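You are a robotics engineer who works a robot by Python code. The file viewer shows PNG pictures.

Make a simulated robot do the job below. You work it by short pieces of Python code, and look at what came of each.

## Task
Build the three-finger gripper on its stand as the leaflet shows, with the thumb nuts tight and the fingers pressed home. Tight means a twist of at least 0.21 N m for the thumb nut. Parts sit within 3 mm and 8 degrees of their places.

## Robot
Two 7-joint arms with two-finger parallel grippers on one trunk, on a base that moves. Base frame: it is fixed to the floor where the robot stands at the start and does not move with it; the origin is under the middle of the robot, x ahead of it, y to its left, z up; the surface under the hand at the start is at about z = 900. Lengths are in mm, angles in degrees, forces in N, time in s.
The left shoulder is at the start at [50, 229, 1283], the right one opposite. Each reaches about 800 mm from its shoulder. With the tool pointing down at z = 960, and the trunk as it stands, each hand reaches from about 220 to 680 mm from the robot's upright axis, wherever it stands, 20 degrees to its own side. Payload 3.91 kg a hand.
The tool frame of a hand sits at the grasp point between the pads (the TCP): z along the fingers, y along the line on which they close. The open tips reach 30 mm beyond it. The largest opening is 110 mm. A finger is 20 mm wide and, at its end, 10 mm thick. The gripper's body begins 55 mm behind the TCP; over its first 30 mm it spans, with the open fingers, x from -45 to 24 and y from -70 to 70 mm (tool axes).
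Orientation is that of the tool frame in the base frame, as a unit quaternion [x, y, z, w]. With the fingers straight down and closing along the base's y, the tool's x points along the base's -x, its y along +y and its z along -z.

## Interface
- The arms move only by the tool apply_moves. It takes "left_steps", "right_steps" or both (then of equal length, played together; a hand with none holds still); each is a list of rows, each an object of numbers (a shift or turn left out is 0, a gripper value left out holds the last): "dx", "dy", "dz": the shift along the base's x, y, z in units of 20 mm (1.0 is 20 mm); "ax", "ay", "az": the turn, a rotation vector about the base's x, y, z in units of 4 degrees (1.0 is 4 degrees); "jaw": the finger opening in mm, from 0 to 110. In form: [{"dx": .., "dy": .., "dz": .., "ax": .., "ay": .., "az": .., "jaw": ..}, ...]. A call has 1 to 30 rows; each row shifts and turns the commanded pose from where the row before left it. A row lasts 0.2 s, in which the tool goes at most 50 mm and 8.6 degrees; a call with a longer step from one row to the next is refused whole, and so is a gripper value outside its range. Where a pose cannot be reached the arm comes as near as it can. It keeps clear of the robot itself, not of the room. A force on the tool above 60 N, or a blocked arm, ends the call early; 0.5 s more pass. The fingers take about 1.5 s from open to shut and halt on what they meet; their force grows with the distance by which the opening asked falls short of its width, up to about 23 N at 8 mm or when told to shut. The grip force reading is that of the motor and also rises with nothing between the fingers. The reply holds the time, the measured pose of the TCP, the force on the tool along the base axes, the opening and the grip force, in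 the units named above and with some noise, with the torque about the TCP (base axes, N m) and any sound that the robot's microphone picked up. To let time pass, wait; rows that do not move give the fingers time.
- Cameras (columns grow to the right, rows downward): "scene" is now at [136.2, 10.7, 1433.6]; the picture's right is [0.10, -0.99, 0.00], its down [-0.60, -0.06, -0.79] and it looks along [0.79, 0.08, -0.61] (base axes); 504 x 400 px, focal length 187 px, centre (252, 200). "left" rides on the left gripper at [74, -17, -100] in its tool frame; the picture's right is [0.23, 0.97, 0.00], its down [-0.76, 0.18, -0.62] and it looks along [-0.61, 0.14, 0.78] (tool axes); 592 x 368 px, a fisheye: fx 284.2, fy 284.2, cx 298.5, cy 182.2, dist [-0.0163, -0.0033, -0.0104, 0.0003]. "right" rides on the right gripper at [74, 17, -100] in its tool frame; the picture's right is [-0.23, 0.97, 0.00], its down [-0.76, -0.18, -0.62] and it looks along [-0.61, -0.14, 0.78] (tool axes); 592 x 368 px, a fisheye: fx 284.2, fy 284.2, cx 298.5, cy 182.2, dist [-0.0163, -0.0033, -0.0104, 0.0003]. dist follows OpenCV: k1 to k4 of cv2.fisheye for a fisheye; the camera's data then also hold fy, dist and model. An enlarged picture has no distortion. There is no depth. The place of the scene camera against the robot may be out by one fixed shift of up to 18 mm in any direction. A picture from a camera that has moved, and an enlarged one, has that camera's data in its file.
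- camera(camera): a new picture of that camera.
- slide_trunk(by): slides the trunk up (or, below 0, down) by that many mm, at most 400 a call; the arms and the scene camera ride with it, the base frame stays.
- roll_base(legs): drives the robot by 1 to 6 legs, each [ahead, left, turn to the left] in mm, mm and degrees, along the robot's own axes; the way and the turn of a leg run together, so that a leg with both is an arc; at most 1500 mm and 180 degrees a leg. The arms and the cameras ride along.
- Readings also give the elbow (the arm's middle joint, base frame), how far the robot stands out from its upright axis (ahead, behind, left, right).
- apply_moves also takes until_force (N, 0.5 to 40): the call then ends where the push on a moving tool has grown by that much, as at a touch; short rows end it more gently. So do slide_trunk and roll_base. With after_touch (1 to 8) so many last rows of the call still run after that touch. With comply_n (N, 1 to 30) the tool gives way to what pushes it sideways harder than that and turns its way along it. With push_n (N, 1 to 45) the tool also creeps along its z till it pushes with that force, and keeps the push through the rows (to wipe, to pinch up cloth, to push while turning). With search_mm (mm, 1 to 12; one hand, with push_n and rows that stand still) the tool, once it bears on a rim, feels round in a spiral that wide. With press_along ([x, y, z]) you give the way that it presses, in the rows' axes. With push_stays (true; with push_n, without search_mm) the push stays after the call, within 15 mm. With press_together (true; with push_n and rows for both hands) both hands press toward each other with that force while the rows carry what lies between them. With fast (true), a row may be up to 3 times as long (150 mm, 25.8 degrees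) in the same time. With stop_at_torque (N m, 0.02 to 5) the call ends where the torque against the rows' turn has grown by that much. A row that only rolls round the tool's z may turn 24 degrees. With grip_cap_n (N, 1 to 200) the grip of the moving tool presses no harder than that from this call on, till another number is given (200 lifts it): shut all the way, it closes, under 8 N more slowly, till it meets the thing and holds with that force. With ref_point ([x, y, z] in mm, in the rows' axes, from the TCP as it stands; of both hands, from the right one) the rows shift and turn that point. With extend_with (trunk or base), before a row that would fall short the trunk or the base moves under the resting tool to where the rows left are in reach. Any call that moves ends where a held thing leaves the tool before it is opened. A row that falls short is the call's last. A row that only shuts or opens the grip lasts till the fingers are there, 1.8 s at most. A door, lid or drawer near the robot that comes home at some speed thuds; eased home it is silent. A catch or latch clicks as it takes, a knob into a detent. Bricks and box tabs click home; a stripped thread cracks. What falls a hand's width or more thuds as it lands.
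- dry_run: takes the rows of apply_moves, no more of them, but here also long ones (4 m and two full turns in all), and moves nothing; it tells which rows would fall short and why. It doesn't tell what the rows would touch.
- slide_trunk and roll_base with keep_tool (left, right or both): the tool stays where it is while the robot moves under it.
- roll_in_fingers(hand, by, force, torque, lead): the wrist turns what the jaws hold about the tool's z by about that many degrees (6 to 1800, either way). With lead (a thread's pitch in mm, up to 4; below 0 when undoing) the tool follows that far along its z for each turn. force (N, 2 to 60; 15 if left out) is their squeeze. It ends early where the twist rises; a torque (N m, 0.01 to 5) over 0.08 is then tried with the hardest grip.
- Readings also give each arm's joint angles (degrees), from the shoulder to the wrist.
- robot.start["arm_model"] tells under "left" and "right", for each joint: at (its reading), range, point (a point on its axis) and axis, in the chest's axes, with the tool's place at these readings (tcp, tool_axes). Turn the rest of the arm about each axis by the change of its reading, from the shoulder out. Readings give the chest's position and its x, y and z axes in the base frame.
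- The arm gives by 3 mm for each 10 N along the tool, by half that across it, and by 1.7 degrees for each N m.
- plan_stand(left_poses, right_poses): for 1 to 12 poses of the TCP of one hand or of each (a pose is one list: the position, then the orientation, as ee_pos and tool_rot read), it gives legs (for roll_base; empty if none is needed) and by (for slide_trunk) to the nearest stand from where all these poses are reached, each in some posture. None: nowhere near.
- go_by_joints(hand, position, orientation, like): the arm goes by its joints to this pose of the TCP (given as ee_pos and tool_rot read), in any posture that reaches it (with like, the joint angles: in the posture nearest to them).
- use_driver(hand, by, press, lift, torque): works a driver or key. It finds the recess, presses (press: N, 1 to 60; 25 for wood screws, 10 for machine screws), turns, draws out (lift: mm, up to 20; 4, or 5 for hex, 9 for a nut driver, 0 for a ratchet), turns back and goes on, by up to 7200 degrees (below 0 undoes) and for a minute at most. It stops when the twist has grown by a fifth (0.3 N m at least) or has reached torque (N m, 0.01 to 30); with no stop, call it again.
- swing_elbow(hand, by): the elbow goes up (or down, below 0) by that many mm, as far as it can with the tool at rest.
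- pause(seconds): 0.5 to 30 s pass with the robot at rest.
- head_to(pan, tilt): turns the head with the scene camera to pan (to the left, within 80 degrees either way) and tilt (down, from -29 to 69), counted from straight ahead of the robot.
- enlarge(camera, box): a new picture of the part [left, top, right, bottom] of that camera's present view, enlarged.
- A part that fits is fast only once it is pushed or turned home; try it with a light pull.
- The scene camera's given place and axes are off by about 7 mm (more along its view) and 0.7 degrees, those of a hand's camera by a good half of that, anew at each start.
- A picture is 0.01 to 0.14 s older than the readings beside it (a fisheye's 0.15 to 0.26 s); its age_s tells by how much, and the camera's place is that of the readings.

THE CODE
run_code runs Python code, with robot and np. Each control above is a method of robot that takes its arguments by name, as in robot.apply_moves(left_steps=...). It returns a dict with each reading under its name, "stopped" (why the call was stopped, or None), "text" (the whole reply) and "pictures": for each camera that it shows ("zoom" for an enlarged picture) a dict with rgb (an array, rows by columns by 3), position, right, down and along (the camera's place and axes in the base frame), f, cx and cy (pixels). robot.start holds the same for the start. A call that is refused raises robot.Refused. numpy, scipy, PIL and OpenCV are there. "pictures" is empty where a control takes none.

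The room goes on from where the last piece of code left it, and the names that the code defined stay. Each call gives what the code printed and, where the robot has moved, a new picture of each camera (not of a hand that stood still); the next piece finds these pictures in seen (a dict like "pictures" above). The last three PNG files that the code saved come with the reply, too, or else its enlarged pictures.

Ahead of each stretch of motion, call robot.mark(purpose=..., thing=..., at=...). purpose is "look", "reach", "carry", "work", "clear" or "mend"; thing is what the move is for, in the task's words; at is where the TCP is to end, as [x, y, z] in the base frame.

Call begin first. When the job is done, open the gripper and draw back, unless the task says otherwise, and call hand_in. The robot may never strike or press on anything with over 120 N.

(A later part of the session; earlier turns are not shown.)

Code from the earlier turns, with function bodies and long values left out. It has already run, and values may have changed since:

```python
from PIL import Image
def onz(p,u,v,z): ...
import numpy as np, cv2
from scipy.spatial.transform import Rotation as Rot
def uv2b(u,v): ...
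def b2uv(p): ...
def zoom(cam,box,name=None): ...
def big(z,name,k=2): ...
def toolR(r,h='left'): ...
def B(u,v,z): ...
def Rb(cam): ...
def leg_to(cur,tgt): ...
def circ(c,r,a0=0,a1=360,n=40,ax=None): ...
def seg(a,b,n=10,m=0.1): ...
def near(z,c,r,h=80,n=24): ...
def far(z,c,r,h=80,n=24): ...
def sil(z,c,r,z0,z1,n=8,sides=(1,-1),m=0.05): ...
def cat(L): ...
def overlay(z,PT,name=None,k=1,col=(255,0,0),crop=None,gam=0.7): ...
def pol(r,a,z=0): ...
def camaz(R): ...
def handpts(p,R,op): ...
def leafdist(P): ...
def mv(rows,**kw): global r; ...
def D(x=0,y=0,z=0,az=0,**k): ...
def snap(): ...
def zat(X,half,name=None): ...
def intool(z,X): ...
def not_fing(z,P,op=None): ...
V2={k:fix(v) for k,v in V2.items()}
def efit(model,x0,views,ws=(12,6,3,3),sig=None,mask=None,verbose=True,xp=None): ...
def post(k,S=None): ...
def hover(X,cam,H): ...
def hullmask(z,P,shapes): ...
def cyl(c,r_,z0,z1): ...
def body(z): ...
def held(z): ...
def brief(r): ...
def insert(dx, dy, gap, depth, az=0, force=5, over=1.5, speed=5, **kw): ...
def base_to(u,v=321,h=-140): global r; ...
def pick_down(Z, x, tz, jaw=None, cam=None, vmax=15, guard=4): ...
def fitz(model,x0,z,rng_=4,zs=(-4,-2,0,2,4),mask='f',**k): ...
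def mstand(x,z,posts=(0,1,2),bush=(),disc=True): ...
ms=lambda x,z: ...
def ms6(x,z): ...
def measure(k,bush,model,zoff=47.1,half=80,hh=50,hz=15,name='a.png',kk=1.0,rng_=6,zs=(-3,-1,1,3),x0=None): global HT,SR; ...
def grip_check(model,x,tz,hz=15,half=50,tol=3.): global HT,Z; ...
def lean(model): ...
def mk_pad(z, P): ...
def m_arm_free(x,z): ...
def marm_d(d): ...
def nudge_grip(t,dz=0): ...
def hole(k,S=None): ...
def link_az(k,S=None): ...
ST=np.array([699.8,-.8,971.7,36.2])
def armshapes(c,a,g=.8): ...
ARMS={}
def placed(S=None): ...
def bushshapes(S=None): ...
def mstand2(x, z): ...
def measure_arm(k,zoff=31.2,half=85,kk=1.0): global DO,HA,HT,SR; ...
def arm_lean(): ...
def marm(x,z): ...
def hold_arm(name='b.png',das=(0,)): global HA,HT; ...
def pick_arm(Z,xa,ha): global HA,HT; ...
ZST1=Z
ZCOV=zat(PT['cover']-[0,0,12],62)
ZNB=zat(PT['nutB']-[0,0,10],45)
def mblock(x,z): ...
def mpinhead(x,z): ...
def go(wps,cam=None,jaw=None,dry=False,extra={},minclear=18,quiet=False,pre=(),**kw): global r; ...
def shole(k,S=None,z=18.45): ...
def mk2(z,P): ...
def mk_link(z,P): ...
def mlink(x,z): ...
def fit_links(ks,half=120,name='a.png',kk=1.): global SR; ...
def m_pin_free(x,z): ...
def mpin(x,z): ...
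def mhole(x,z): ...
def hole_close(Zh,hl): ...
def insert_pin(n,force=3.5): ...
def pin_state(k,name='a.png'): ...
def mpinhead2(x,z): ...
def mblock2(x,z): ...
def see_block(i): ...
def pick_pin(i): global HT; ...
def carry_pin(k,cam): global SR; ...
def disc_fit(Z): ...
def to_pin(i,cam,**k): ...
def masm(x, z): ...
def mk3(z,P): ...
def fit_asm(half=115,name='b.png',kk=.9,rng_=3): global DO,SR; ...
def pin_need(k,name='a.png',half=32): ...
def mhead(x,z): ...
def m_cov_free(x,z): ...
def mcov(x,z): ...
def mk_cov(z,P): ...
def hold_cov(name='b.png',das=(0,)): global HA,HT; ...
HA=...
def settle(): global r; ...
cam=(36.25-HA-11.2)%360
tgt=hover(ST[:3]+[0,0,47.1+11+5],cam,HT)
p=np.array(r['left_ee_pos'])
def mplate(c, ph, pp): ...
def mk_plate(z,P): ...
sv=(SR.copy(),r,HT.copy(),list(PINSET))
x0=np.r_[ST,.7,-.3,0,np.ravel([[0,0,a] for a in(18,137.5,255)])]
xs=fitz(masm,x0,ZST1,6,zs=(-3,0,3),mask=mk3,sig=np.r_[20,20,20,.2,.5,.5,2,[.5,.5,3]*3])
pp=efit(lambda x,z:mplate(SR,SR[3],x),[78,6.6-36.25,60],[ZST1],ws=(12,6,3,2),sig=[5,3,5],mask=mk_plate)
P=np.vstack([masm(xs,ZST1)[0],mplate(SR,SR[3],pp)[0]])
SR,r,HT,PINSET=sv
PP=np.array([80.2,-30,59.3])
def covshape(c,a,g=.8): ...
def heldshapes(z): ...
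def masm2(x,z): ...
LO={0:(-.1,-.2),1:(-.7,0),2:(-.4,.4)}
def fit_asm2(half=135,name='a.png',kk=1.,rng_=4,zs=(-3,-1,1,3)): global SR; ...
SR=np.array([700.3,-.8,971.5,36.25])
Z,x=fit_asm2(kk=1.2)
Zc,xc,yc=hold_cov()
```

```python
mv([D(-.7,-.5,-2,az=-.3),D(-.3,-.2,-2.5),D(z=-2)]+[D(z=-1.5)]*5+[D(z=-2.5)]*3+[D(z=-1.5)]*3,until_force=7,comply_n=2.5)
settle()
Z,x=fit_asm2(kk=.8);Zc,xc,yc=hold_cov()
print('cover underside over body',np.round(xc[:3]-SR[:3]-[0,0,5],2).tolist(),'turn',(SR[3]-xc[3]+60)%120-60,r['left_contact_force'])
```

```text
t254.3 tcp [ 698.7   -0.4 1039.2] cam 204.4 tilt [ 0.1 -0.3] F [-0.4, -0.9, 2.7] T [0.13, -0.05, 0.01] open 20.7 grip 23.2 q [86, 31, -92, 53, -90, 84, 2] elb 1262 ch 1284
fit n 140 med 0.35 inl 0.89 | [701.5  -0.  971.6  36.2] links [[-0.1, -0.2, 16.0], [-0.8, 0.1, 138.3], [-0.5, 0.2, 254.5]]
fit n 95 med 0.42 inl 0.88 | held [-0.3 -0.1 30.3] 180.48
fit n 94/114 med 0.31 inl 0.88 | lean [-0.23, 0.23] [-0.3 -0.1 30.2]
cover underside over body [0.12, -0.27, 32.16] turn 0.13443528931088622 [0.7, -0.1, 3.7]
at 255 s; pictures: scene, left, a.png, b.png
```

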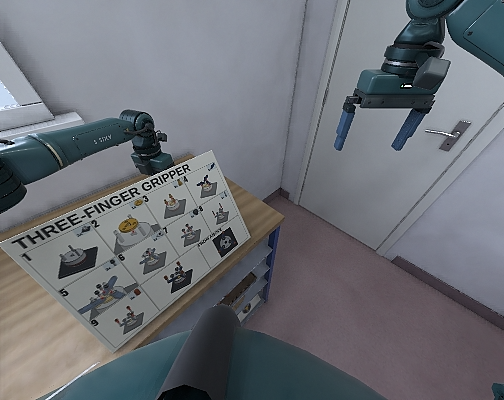

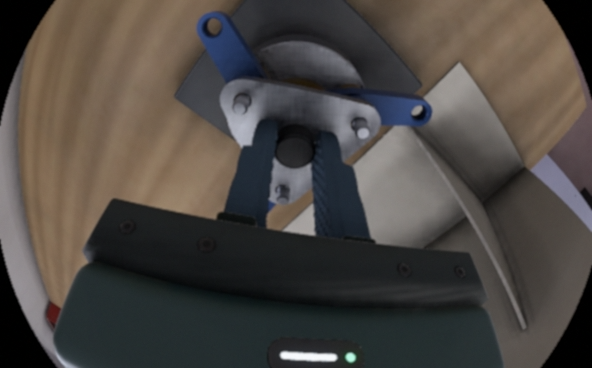

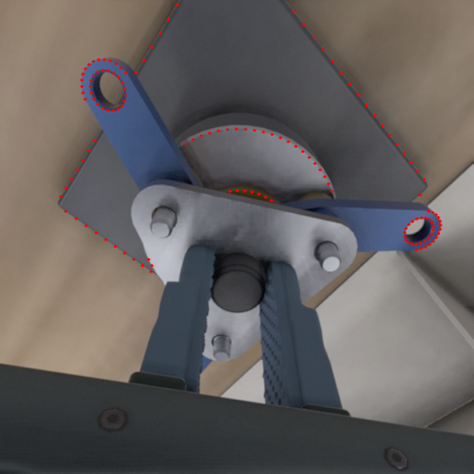

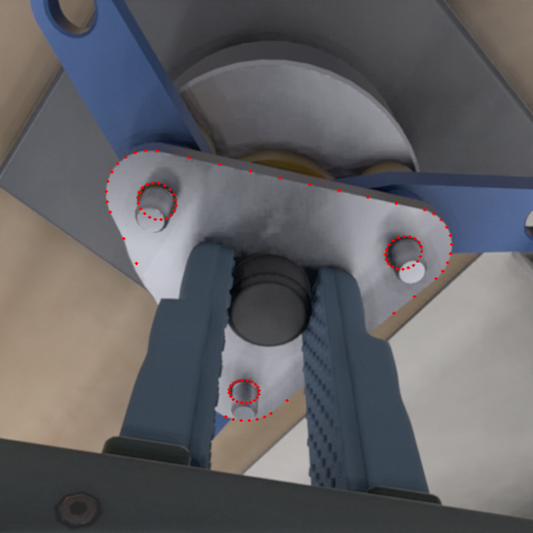

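```python
robot.mark(purpose='clear',thing='cover',at=[700,0,1100])
mv([D(z=.8),D(jaw=30),D(z=8),D(z=20),D(z=22),D(z=10)])
NC=np.array([1593.5,231.5])
robot.mark(purpose='reach',thing='thumb nut',at=[NC[0],NC[1],948])
base_to(648,v=314,h=-135.3)
if go([B(760,-310,1100),B(1100,-275,1065),np.r_[NC,1030],np.r_[NC,988]],cam=280,jaw=40,turn=(0,.8),blend=34,minclear=25):
    settle();Z=zat(np.r_[NC,918],45)
    Image.fromarray(np.hstack([overlay(Z,np.zeros((0,3))),overlay(ZNB,np.zeros((0,3)))])).save('a.png')
```

```text
t256.6 tcp [ 699.7    0.8 1098.8] cam 204.4 tilt [ 0.  -0.5] F [0.0, 0.4, -0.3] T [0.0, 0.0, 0.01] open 30.0 grip 0.0 q [91, 32, -91, 55, -89, 90, 3] elb 1288 ch 1284
t258.4 tcp [ 830.9   25.1 1098.2] cam 204.3 tilt [-0.  -0.3] F [0.1, -0.2, -0.2] T [0.01, 0.01, -0.02] open 30.0 grip 0.0 q [91, 32, -91, 55, -89, 90, 3] elb 1292 ch 1284
  base [647.3 313.2] -135.7
23 rows; arm clear 86 hand clear 55 short 0.0 q end [ 104.  118. -114.   47.  -86.   77.  -14.]
t264.1 tcp [1591.9  231.8  989.4] cam 280.3 tilt [ 0.  -0.2] F [0.5, -0.3, -0.3] T [0.0, -0.01, 0.01] open 39.9 grip 0.1 q [101, 117, -114, 47, -84, 76, -14] elb 1246 ch 1282
at 265 s; pictures: scene, right, left, a.png
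```

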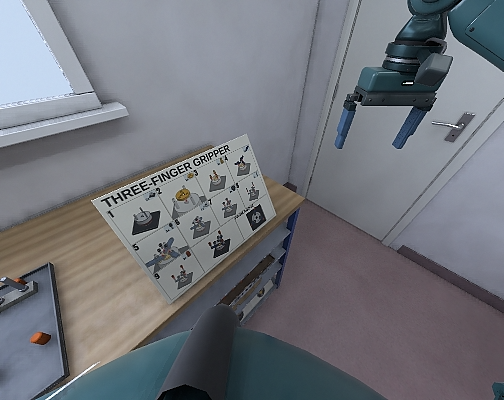

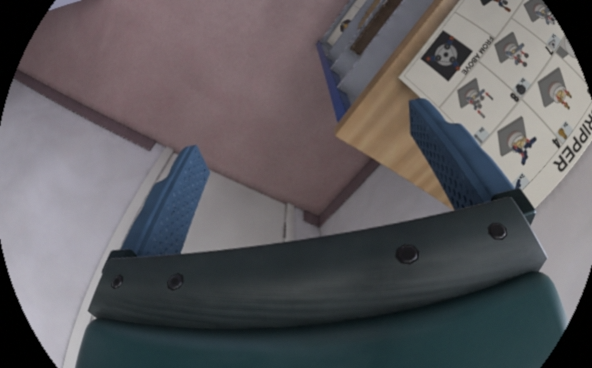

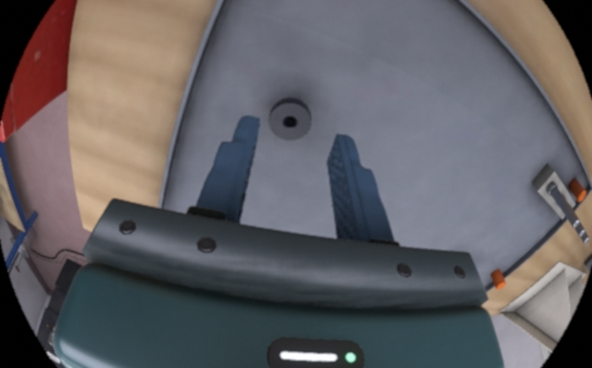

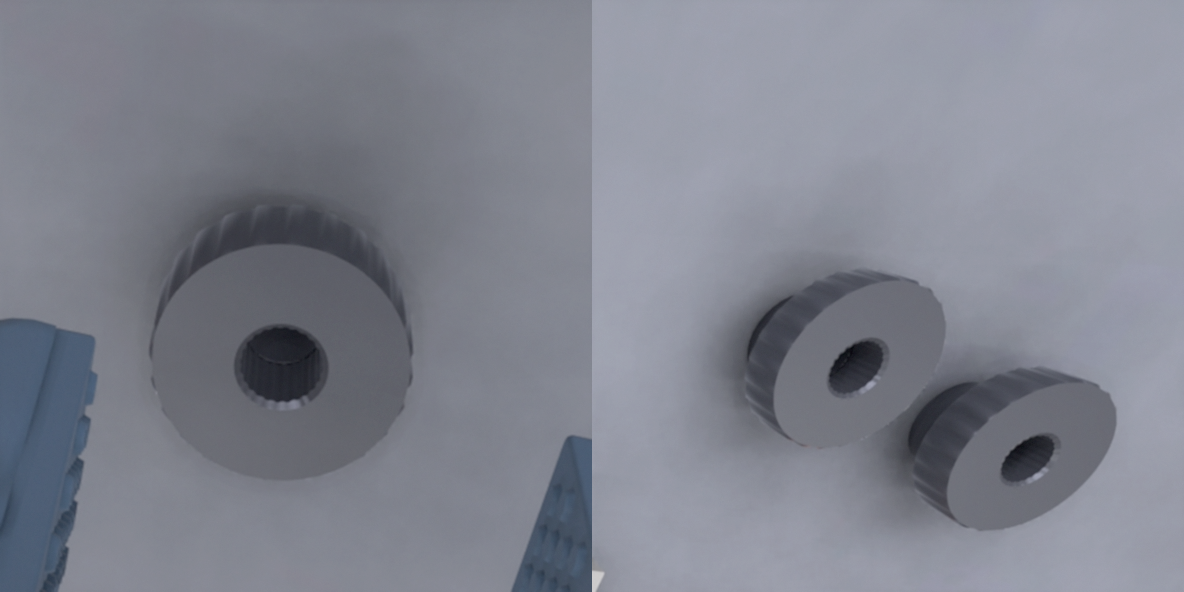

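```python
def m_nut_free(x,z):
    cx,cy,z0,H,R,rh,th,rn=x;c=np.array([cx,cy,z0]);t=c+[0,0,H]
    return cat([circ(t,R,n=44),circ(t,rh,n=20),near(z,t-[0,0,th],R+.3,55,16),near(z,c,rn,35,10)])
Zo=V2['nutB'];k=592/400
for H in(20,22,24):
    c=onz(Zo,152*k,253*k,905+H)
    y=efit(m_nut_free,[c[0],c[1],905,H,13.6,4.9,9,7.5],[Zo],ws=(10,6,3,2),sig=[5,5,.01,3,2,1,2,1.5]);print(np.round(y,2).tolist())
im1=overlay(Zo,m_nut_free(y,Zo))
def m_nut_top(x,z):
    cx,cy,zt,R,rh,th=x;t=np.array([cx,cy,zt]);return cat([circ(t,R,n=44),circ(t,rh,n=20),near(z,t-[0,0,th],R+.3,55,16)])
c=onz(Z,281,367,927)
y2=efit(m_nut_top,[c[0],c[1],927,13.6,4.9,9],[Z],ws=(10,6,3,2),sig=[5,5,.01,2,1,2]);print(np.round(y2,2).tolist(),Z['tcp'])
Image.fromarray(np.hstack([im1,overlay(Z,m_nut_top(y2,Z))])).save('a.png')
```

```text
fit n 89/90 med 0.19 inl 0.81 | [1313.7, 279.86, 905.0, 21.74, 13.73, 4.24, 9.64, 8.02]
fit n 89/90 med 0.20 inl 0.81 | [1313.76, 279.64, 905.0, 21.95, 13.71, 4.24, 9.62, 7.8]
fit n 89/90 med 0.22 inl 0.81 | [1313.83, 279.41, 905.0, 22.16, 13.69, 4.23, 9.61, 7.59]
fit n 78/80 med 0.19 inl 0.92 | [1593.97, 234.3, 927.0, 13.51, 4.93, 8.66] [1593.3  229.1  987.3]
at 265 s; pictures: a.png
```

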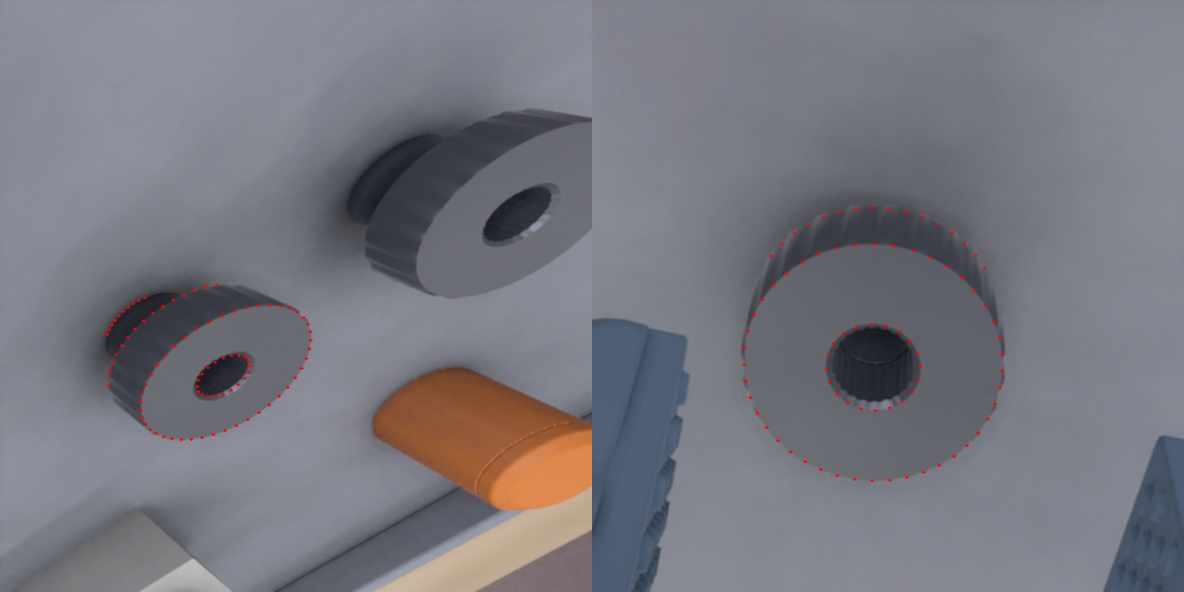

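```python
def mknob(x,z):
    cx,cy,zt,a,rk,hk,rt=x;c=np.array([cx,cy,zt])
    return cat([mcov(x[:4],z),near(z,c,rk,70,20),sil(z,c,rk,zt+1,zt+hk-2,4),far(z,c+[0,0,hk-1],rk,70,20),circ(c+[0,0,hk],rt,n=24)])
x=fitz(mcov,[1526,336,910,79.6],ZCOV,5,mask=None);print(x)
for h in(11,13,15):
    y=efit(mknob,np.r_[x,10.9,h,9.8],[ZCOV],ws=(6,4,3,2),sig=[5,5,5,3,1,3,1]);print(np.round(y,2).tolist())
overlay(ZCOV,mknob(y,ZCOV),'a.png',k=1.3,gam=.5)
```

```text
fit n 114 med 0.15 inl 0.98 | [1527.5  338.1  912.6   79.7]
fit n 186/186 med 0.23 inl 0.96 | [1527.51, 338.12, 912.58, 79.69, 10.85, 11.34, 10.73]
fit n 186/186 med 0.24 inl 0.95 | [1527.51, 338.12, 912.58, 79.69, 10.85, 11.35, 10.73]
fit n 186/186 med 0.22 inl 0.92 | [1527.49, 338.11, 912.56, 79.7, 10.67, 12.01, 9.76]
at 265 s; pictures: a.png
```

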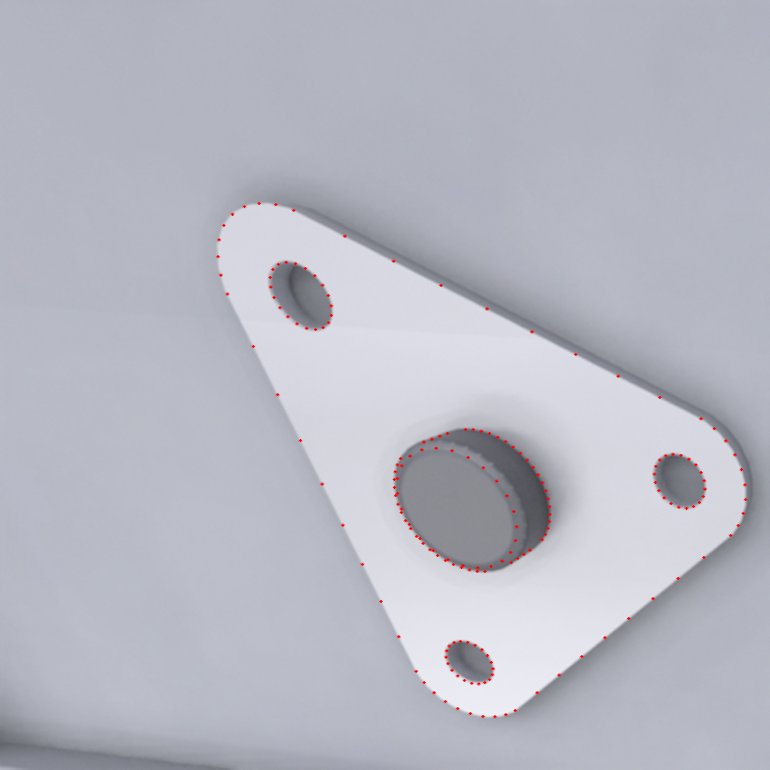

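```python
ND=np.array([13.65,4.98,9.0])
def mnut(x,z):
    t=np.array(x[:3]);return cat([circ(t,ND[0],n=60),circ(t,ND[1],n=24)])
def pick_nut(x0,jaw=38):
    global HT
    Z=zat(x0,45);x=fitz(mnut,x0,Z,7,zs=(-2,2));print(x,intool(Z,x))
    if efit.q[2]<.7: overlay(Z,mnut(x,Z),'a.png');return False
    pick_down(Z,x,22.3,jaw=jaw);settle()
    Z=zat(x,55);x=fitz(mnut,x,Z,4,zs=(-2,0,2));t=intool(Z,x);print(t);overlay(Z,mnut(x,Z),'a.png',k=.6)
    if efit.q[2]<.7 or np.hypot(*t[:2])>4 or not 18<t[2]<27: return False
    dz=22.2-t[2];nudge_grip(t,dz if abs(dz)>.9 else 0);settle()
    Z=zat(x,55);x=fitz(mnut,x,Z,3,zs=(-2,0,2),mask=mk_pad);HT=intool(Z,x);print('held',HT);overlay(Z,mnut(x,Z),'b.png',k=.7)
    return 25<r['left_opening']<29
ok=pick_nut(np.array([1594,234.5,925.]));print(ok)
```

```text
fit n 82 med 0.13 inl 0.94 | [1593.5  235.   925.4] [-5.4 -2.4 61.9]
t266.9 tcp [1593.5  237.3  949.5] cam 280.3 tilt [-0.1 -0.1] F [0.0, 0.2, -0.2] T [0.0, -0.01, -0.01] open 38.0 grip 0.1 q [108, 116, -124, 44, -82, 72, -16] elb 1232 ch 1282
fit n 83 med 0.17 inl 0.93 | [ 0.2  0.9 23. ]
t268.0 tcp [1592.2  237.5  951.2] cam 280.3 tilt [-0.1 -0.1] F [-0.3, -1.0, -0.8] T [-0.02, 0.01, 0.03] open 27.0 grip 23.0 q [107, 117, -124, 44, -82, 72, -16] elb 1233 ch 1282
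fit n 73 med 0.23 inl 0.90 | held [ 0.5  0.1 23. ]
True
at 269 s; pictures: scene, left, a.png, b.png
```

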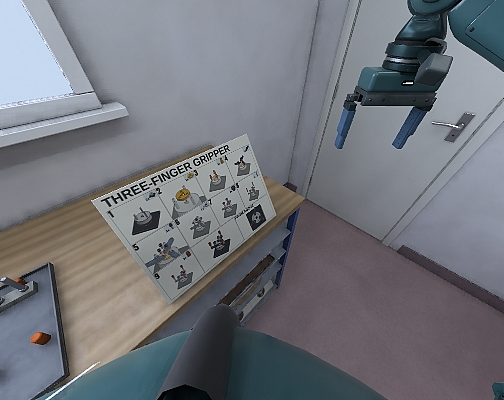

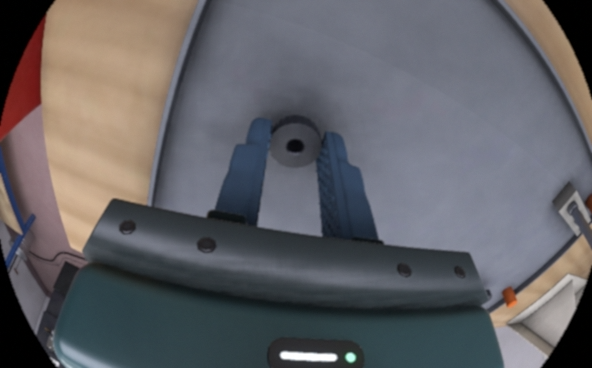

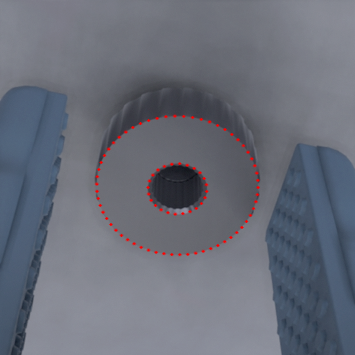

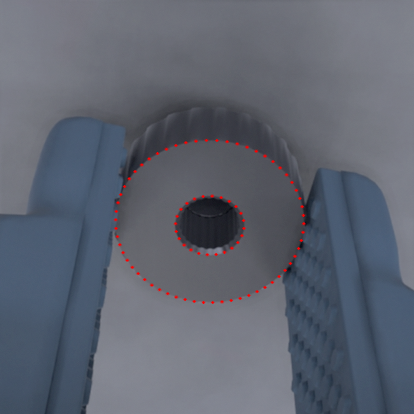

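```python
def T2D(x,y,h): 
    T=np.eye(4);T[:3,:3]=Rot.from_euler('z',h,degrees=True).as_matrix();T[:2,3]=x,y;return T
def before_drive(tgt,cam,u,v,h):
    x,y,hh=r['robot x, y, heading'];T0=T2D(x,y,hh);T1=T2D(*uv2b(u,v),h+11.2)
    loc=np.linalg.inv(T1)@np.r_[tgt,1];p0=(T0@loc)[:3];c0=cam+hh-(h+11.2)
    leg=leg_to((x,y,hh),list(uv2b(u,v))+[h+11.2]);T=T0.copy();cl=[]
    for i in range(20):
        T=T@T2D(leg[0]/20,leg[1]/20,leg[2]/20);p=(T@loc)[:3];cl.append(leafdist(handpts(p,Rb(c0+leg[2]*(i+1)/20),40)))
    print('hand starts at',b2uv(p0),'least room on the drive',round(min(cl)));return p0,c0
cam=285
tgt=hover(post(2)+[0,0,47.1+22+20],cam,HT)
p0,c0=before_drive(tgt,cam,413,315,-125)
robot.mark(purpose='carry',thing='thumb nut',at=list(tgt-[0,0,21]))
p=np.array(r['left_ee_pos'])
if go([p+[0,0,90],B(1080,-290,1090),B(700,-335,1095),p0],cam=c0,blend=36,minclear=25):
    base_to(413,v=315,h=-125);settle()
    Z=zat(ST[:3]+[0,0,35],135,'a.png')
```

```text
hand starts at [ 389.5 -311.9] least room on the drive 88
25 rows; arm clear 61 hand clear 88 short 0.0 q end [ 88.  26. -86.  47. -94.  91.  70.]
t273.9 tcp [ 807.8   19.8 1083.6] cam 274.2 tilt [0.3 0. ] F [0.2, -0.1, -0.1] T [0.03, 0.02, 0.0] open 27.0 grip 22.8 q [88, 26, -87, 46, -93, 90, 69] elb 1273 ch 1285
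t276.2 tcp [ 711.8  -33.7 1083.3] cam 285.2 tilt [0.2 0.1] F [0.0, 0.5, 0.0] T [-0.02, 0.01, -0.02] open 27.0 grip 23.5 q [88, 26, -87, 46, -93, 90, 70] elb 1275 ch 1285
  base [421.1 315.9] -124.7
at 277 s; pictures: scene, right, left, a.png
```

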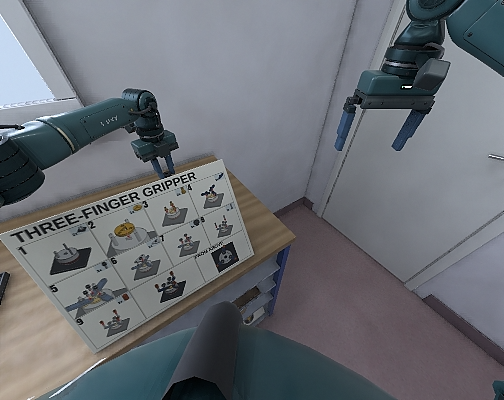

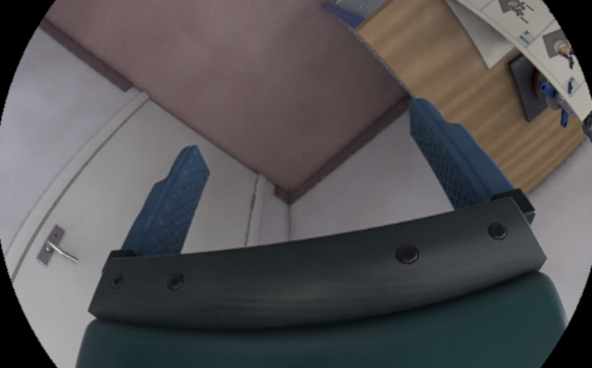

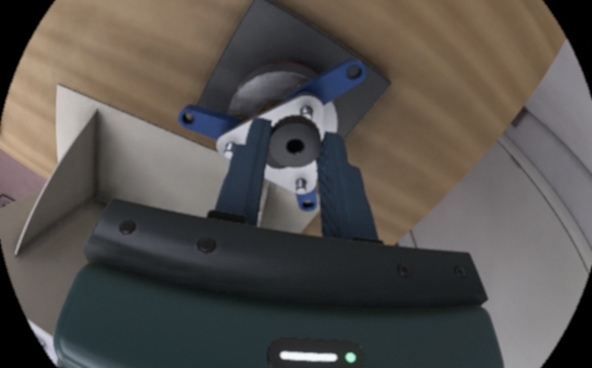

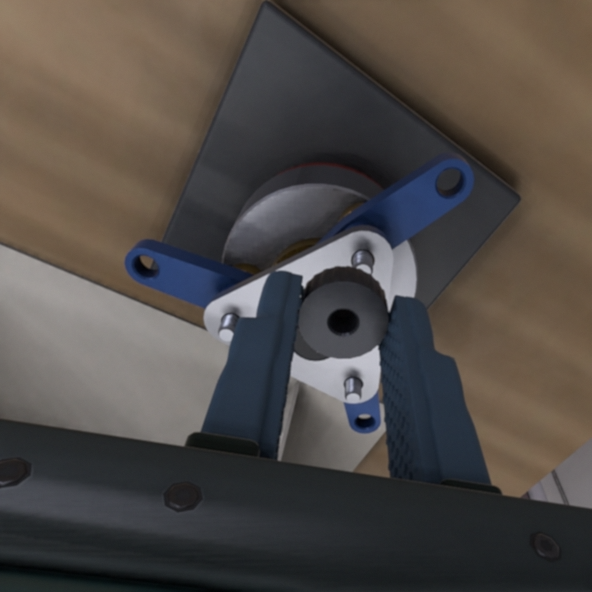

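```python
NUTS=[];FING={};CAPS=[];CO_=np.array([.1,-.25,0.]);CZ=37.2
def heldshapes(z): return [cyl(held(z),15,-10,.3),cyl(held(z),8.6,-22.5,-10)]
def mtop(x,z):
    # x: stand(4), cover(dx,dy,turn), three links (dx,dy,az)
    c=np.array(x[:3]);cc=c+[x[4],x[5],CZ];L=[circ(c,47.03,n=70),mplate(c,x[3],PP)]
    for k in range(3):
        a=x[3]+x[6]+120*k;p=cc+pol(36,a);q=cc+pol(36,a+120);nrm=pol(11.96,a+60)
        L+=[circ(p,11.96,a-55,a+55,14),seg(p+nrm,q+nrm,14)]
        pk=c+pol(36,x[3]+120*k);o=x[7+3*k:10+3*k];t=pk+[o[0],o[1],18.45]+pol(41.85,o[2])
        L+=[circ(t,8.8,o[2]-80,o[2]+80,14)]
        if k not in FING: L+=[circ(t,5.92,n=20)]
        L+=[circ(pk+[0,0,CZ+22],ND[0],n=30)] if k in NUTS else [circ(pk+[0,0,47.1],2.87,n=18)]
    return cat(L)
def mk_top(z,P):
    h=P[:,2]-SR[2];m=not_fing(z,P)&hullmask(z,P,[body(z)]+heldshapes(z)+fingshapes())
    nuts=[cyl(post(k,SR),15,CZ+12,CZ+22.3) for k in NUTS];necks=[cyl(post(k,SR),8.6,CZ,CZ+12) for k in NUTS]
    ps=[cyl(post(k,SR),4.8,CZ,47.5) for k in range(3)]
    m&=(h>55)|hullmask(z,P,nuts+necks+[cyl(SR[:3],11.6,CZ,CZ+12.3)])
    m&=(h>42)|hullmask(z,P,ps)
    m&=(h>30)|hullmask(z,P,[covshape(SR[:3]+[0,0,CZ-.5],SR[3])]+[cyl(post(k,SR),9.6,18,31) for k in range(3)])
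    m&=(h>14)|hullmask(z,P,bushshapes(SR)+placed(SR))
    return m&((h>-30)|hullmask(z,P,[cyl(SR[:3],49.5,-62,0)]))
def fingshapes(): return []
def fit_top(half=130,name='a.png',kk=1.,rng_=4,zs=(-3,-1,1,3),upd=False):
    global SR,CO_
    Z=zat(SR[:3]+[0,0,25],half)
    x0=np.r_[SR[:3],36.25,CO_,np.ravel([[*LO[k],ARMS[k]] for k in range(3)])]
    x=fitz(mtop,x0,Z,rng_,zs=zs,mask=mk_top,sig=np.r_[20,20,20,.3,.3,.3,.5,[.3,.3,2]*3]);SR=x[:4].copy()
    print(SR,'cover',np.round(x[4:7],2).tolist(),'links',np.round(x[7:].reshape(3,3),1).tolist())
    P=mtop(x,Z)[0];overlay(Z,P[mk_top(Z,P)],name,k=kk);return Z,x
def nut_need(k,**kw):
    global HT
    Z,x=fit_top(**kw);Zh=zat(held(Z),50)
    y=efit(lean(mnut),np.r_[held(Zh),0,0],[Zh],ws=(4,3,2,2),sig=[3,3,1,2,2],mask=mk_pad);HT=intool(Zh,y[:3])
    foot=y[:3]+Rot.from_rotvec(np.radians([y[3],y[4],0])).as_matrix()@[0,0,-22]
    n=post(k,SR)+[0,0,47.1]-foot;print('held',HT,'lean',y[3:],'need',np.round(n,2).tolist(),'tool axis need',(post(k,SR)-Zh['tcp']-Zh['R']@[0,0,30])[:2]);return n
SR=np.array([700.3,-.8,971.5,36.25])
n=nut_need(2,kk=1.2,rng_=6)
```

```text
fit n 254 med 0.51 inl 0.78 | [700.1  -2.  970.2  36.2] cover [-0.31, 0.48, 0.01] links [[0.1, -0.1, 17.5], [-0.7, -0.0, 137.7], [-0.3, 0.7, 254.0]]
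fit n 74/84 med 0.14 inl 0.99 | held [ 0.7  0.1 22.9] lean [ 0.3 -0.7] need [-7.28, -2.75, -19.83] tool axis need [-6.8 -3.3]
at 277 s; pictures: a.png
```

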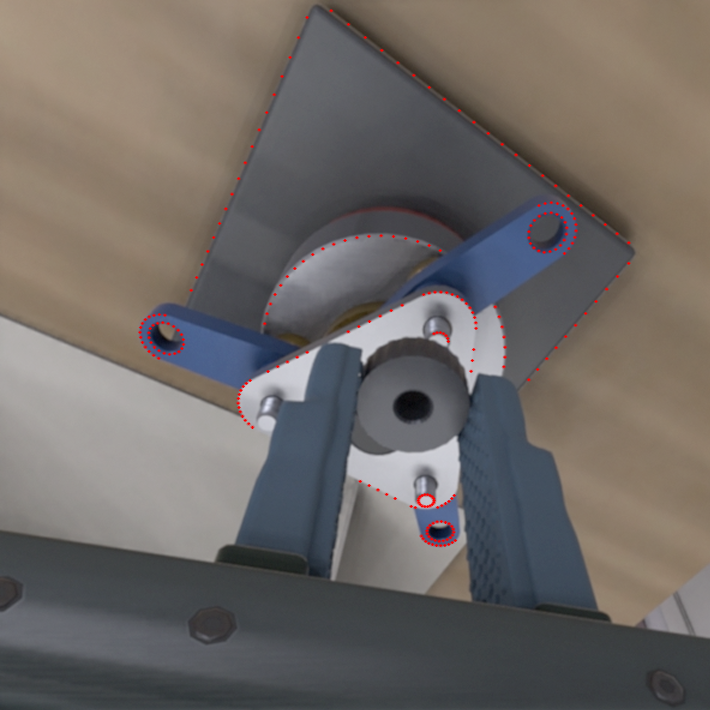

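```python
mv([D(-3,-1.1,-3),D(-3.1,-1.3,-6),D(-1.1,-.45,-4.5),D(z=-2.3),D(),D()]);settle()
n=nut_need(2,kk=1.2,half=125)
```

```text
t278.6 tcp [ 703.4  -35.7 1067.9] cam 285.2 tilt [0.3 0.2] F [0.3, -0.6, -0.9] T [-0.01, 0.04, -0.01] open 27.0 grip 23.3 q [86, 24, -88, 43, -93, 89, 68] elb 1269 ch 1285
fit n 265 med 0.47 inl 0.83 | [700.5  -1.6 970.5  36.4] cover [-0.19, 0.09, -0.22] links [[0.1, -0.1, 16.5], [-0.5, -0.2, 137.5], [-0.4, 0.3, 254.3]]
fit n 74/84 med 0.19 inl 0.99 | held [ 0.7  0.1 22.7] lean [ 0.3 -0.8] need [0.01, 0.66, -5.38] tool axis need [0.6 0.1]
at 279 s; pictures: scene, left, a.png
```

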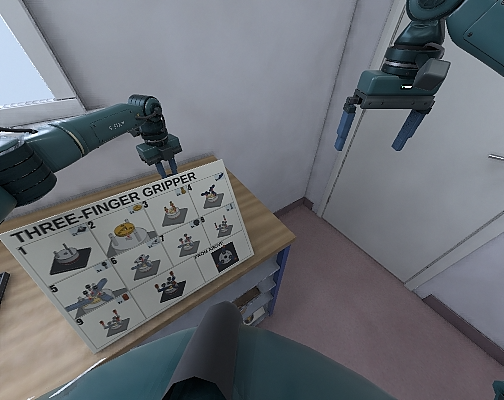

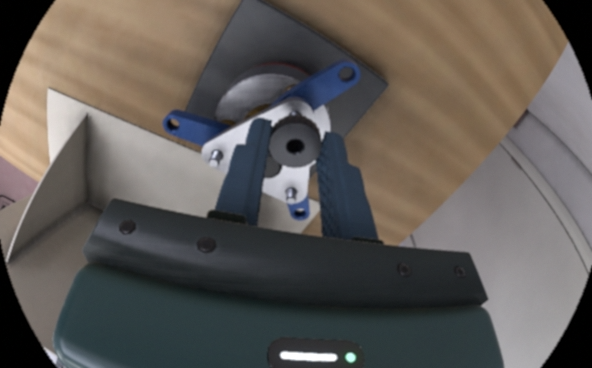

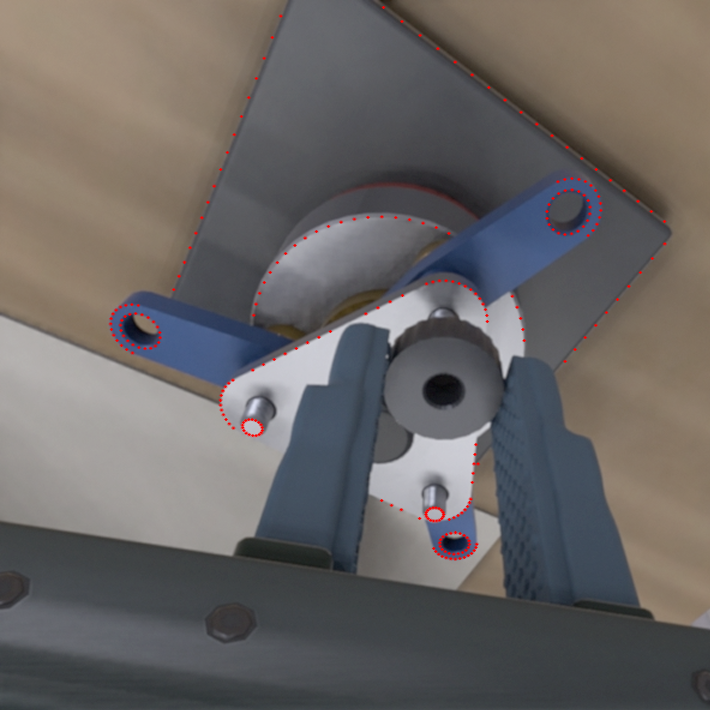

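```python
mv([D(.2,.5,-1.5)]+[D(z=-1.2)]*9,until_force=4,comply_n=2);settle();print(r['left_contact_force'])
n=nut_need(2,kk=.9,half=125)
```

```text
t281.3 tcp [ 703.5  -35.5 1060.9] cam 285.2 tilt [0.2 0.1] F [0.2, 0.3, -0.5] T [-0.05, 0.0, 0.02] open 27.0 grip 23.3 q [86, 24, -88, 43, -93, 88, 69] elb 1265 ch 1285
  >> ['stopped in row 9 (left hand): the force on the tool changed by as much as was asked']
[0.0, -0.1, -1.3]
fit n 244 med 0.47 inl 0.84 | [700.2  -0.9 971.1  36.5] cover [-0.16, -0.09, -0.33] links [[0.1, -0.1, 16.4], [-0.8, 0.1, 137.2], [-0.4, 0.3, 254.4]]
fit n 73/84 med 0.22 inl 0.99 | held [ 0.8  0.  22.7] lean [ 1.3 -0.5] need [-0.3, -0.4, 1.86] tool axis need [ 0.2 -0.7]
at 282 s; pictures: scene, left, a.png
```

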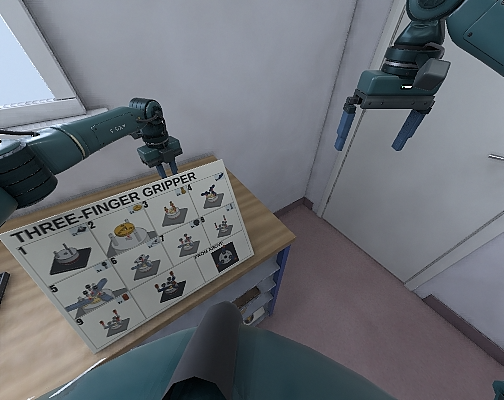

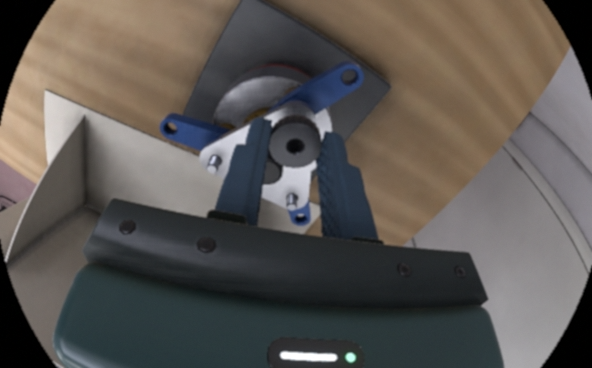

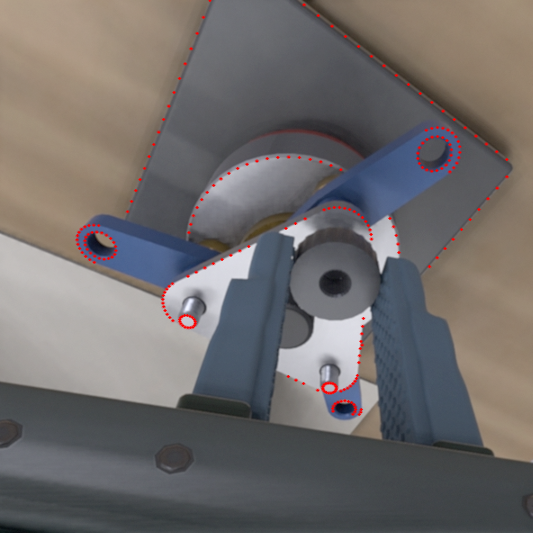

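```python
robot.mark(purpose='work',thing='thumb nut',at=[703.5,-36,1053])
rows=[D()]*2+[D(az=-10)]+[D(az=-19)]*10+[D(az=-10)]
mv(rows,push_n=4,stop_at_torque=0.15);settle();print(r['left_contact_force'],r['left_torque'])
n=nut_need(2,kk=.9,half=125)
```

```text
t285.1 tcp [ 704.   -36.6 1056. ] cam 74.7 tilt [-0.2 -0.3] F [0.8, -0.3, 3.5] T [0.01, -0.05, 0.01] open 27.0 grip 23.1 q [86, 24, -89, 43, -92, 86, -142] elb 1264 ch 1285
[1.3, 0.0, 3.8] [0.04, -0.05, 0.03]
fit n 200 med 0.36 inl 0.93 | [701.   -0.3 971.1  36.3] cover [-0.35, -0.0, -0.09] links [[0.3, -0.1, 16.5], [-0.7, 0.0, 137.8], [-0.4, 0.4, 253.9]]
fit n 56/84 med 0.21 inl 0.89 | held [ 0.7 -0.  22.6] lean [0.7 0.2] need [0.16, 0.04, 6.38] tool axis need [0.1 1. ]
at 286 s; pictures: scene, left, a.png
```

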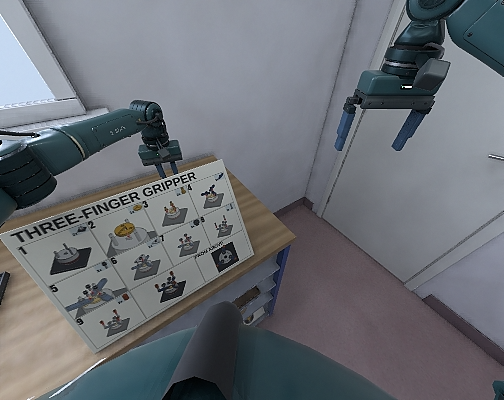

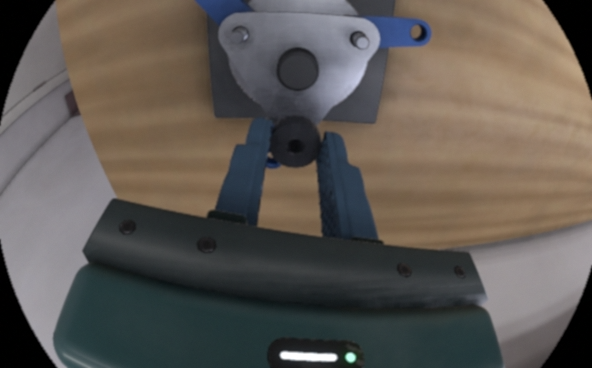

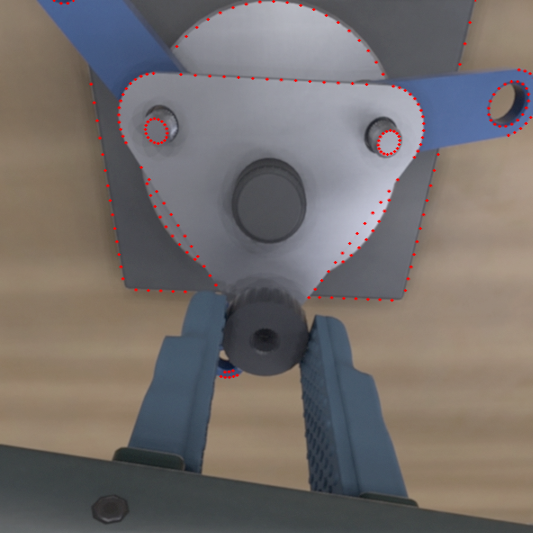

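```python
mv([D(jaw=36),D(0,.7,1.0,az=7)]+[D(az=23)]*9+[D(az=10)])
r=robot.roll_in_fingers(hand='left',by=1500,lead=1.25,torque=0.3,force=15);brief(r);settle()
def nut_height(k,name='b.png'):
    global HT
    Z,x=fit_top(half=125,kk=.8);t=post(k,SR)+[0,0,CZ+22];Zh=zat(t,50)
    y=fitz(mnut,t,Zh,1,zs=(-1,1,3,5),mask=mk_pad);print('nut top over its seated place',np.round(y-t,2).tolist(),'in tool',intool(Zh,y));HT=intool(Zh,y)
    overlay(Zh,mnut(y,Zh),name,k=.8)
nut_height(2)
```

```text
t288.7 tcp [ 703.2  -35.8 1056. ] cam 299.1 tilt [0.  0.1] F [1.2, -1.0, 0.6] T [0.01, 0.0, 0.0] open 36.0 grip 0.0 q [85, 24, -86, 43, -95, 88, 83] elb 1259 ch 1285
t351.5 tcp [ 702.5  -35.4 1059.4] cam 68.8 tilt [ 0.3 -0.7] F [-0.2, -0.8, 0.6] T [0.02, 0.0, -0.02] open 41.7 grip 0.0 q [86, 24, -87, 44, -94, 87, -147] elb 1264 ch 1285
  >> ['fingers rolled: 950.0', 'strokes: 6']
fit n 225 med 0.25 inl 0.92 | [701.1  -1.9 972.7  36.3] cover [-0.33, 0.07, -0.1] links [[0.3, -0.1, 16.6], [-0.8, 0.1, 138.0], [-0.4, 0.4, 254.4]]
fit n 75 med 0.27 inl 0.85 | nut top over its seated place [-0.12, -0.55, -0.35] in tool [ 0.4  0.1 29.8]
at 352 s; pictures: scene, right, left, a.png, b.png
```

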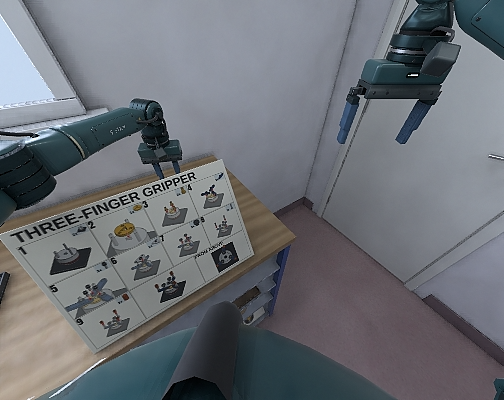

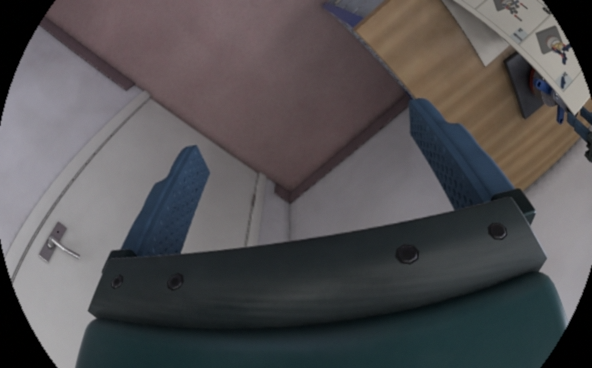

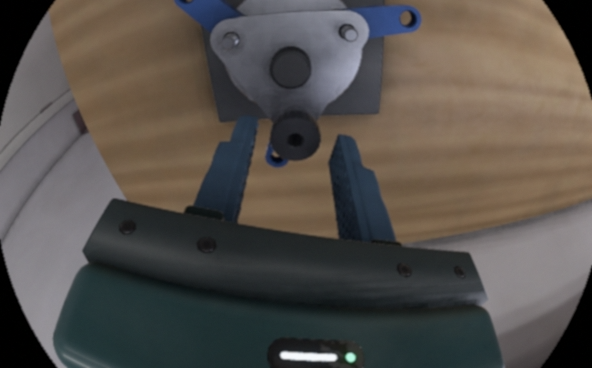

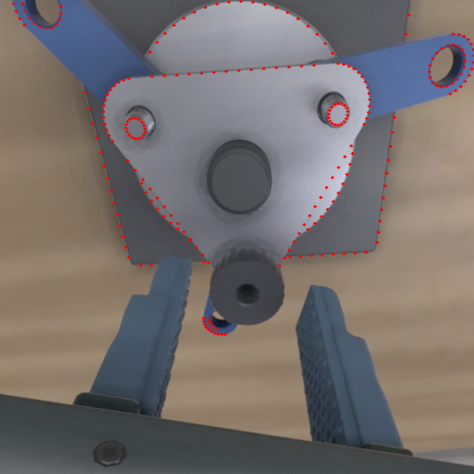

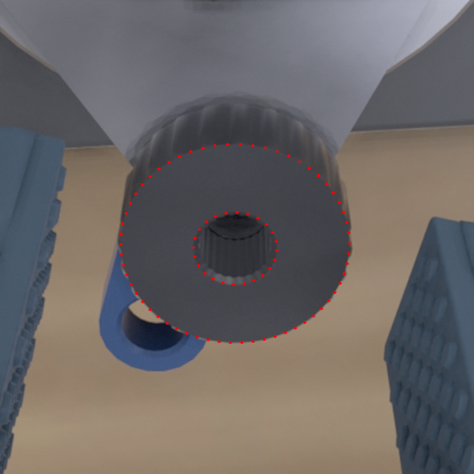

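```python
print(r['text'])
big(zoom('scene',[60,70,260,230]),'a.png',1)
```

```text
t: 352.0
left_ee_pos: [702.5, -35.4, 1059.4]
left_tool_rot: [0.766, 0.643, -0.002, 0.006]
left_contact_force: [-0.2, 0.0, 0.1]
left_mean force: [0.33, 0.06, -0.05]
left_torque: [-0.01, -0.03, 0.05]
left_opening: 41.7
left_grasp_force: 0.1
left_joint angles: [85.5, 24.3, -87.2, 44.1, -94.2, 87.4, -147.0]
left_elbow: [893.4, 197.2, 1263.5]
right_ee_pos: [293.3, 304.9, 1276.5]
right_tool_rot: [0.835, 0.55, 0.0, 0.0]
right_contact_force: [0.5, -0.2, 0.0]
right_mean force: [0.11, -0.32, -0.1]
right_torque: [-0.03, 0.01, 0.0]
right_opening: 109.9
right_grasp_force: 0.1
right_joint angles: [100.5, 44.9, -71.8, 88.2, 97.3, -115.7, 46.2]
right_elbow: [205.5, 561.6, 1333.6]
trunk travel left (down, up): [-505.0, -2.0]
robot x, y, heading: [717.3, 642.6, -113.5]
stands out: [677.0, 295.0, 397.0, 504.0]
chest position: [715.0, 643.4, 1285.2]
chest axes: [[-0.3944, -0.9189, 0.0], [0.9189, -0.3944, 0.0], [0.0, 0.0, 1.0]]
head pan, tilt: [0.0, 43.9]
at 352 s; pictures: a.png
```

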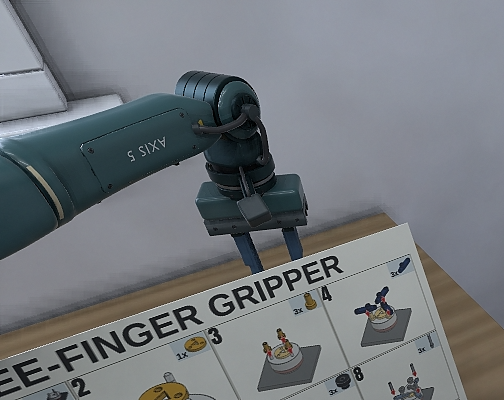

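```python
def wind_back(to,d=(0,0,0),jaw=None):
    a=(to-camaz(toolR(r)))%360;n=int(np.ceil(a/23.5))
    rows=([D(jaw=jaw)] if jaw else [])
    if np.linalg.norm(d)>0.3:
        rows+=[D(*d,az=7)];a-=7;n=int(np.ceil(a/23.5))
    return rows+[D(az=a/n)]*n
d=post(2,SR)-np.array(snap()['tcp']);print(d[:2])
mv(wind_back(320,(0,0,-7.2),jaw=36)+[D(jaw=0)],grip_cap_n=12)
mv([D(z=-.028,az=-8)]*28,stop_at_torque=0.1);settle();print(r['left_torque'],r['left_contact_force'],camaz(toolR(r)))
```

```text
[0.4 0.5]
t356.0 tcp [ 703.5  -36.2 1053.9] cam 319.9 tilt [-0.3 -0.2] F [1.1, 3.1, -0.2] T [0.02, 0.01, 0.02] open 27.3 grip 10.8 q [83, 24, -83, 43, -97, 88, 103] elb 1251 ch 1285
t362.0 tcp [ 703.2  -34.  1052.5] cam 95.8 tilt [ 0.4 -0. ] F [-1.3, 4.5, 1.3] T [0.15, 0.07, 0.03] open 26.9 grip 10.8 q [85, 24, -87, 43, -94, 87, -120] elb 1255 ch 1285
[0.11, 0.01, -0.01] [-0.7, 4.5, -0.4] 95.79295933004325
at 362 s; pictures: scene, left
```

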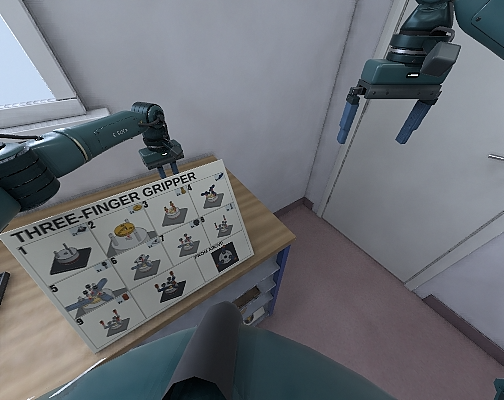

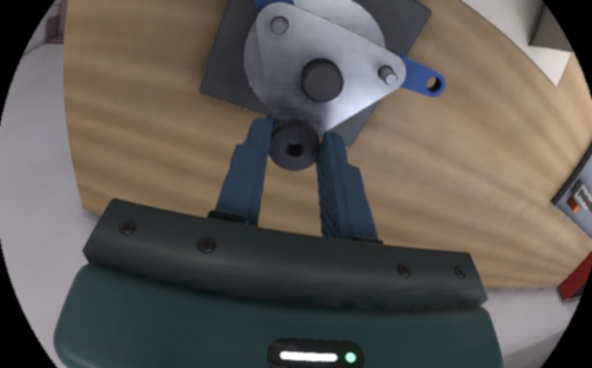

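```python
nut_height(2)
Zs=zat(post(2,SR)+[0,0,CZ+8],40);overlay(Zs,np.zeros((0,3)),'a.png',gam=.45)
```

```text
fit n 209 med 0.37 inl 0.91 | [700.2  -1.1 971.5  36.2] cover [-0.38, 0.04, 0.02] links [[0.3, -0.1, 16.6], [-0.7, 0.0, 138.1], [-0.4, 0.4, 254.4]]
fit n 64 med 0.22 inl 0.94 | nut top over its seated place [0.14, -0.47, -0.86] in tool [-1.7  0.  23. ]
at 362 s; pictures: b.png, a.png
```

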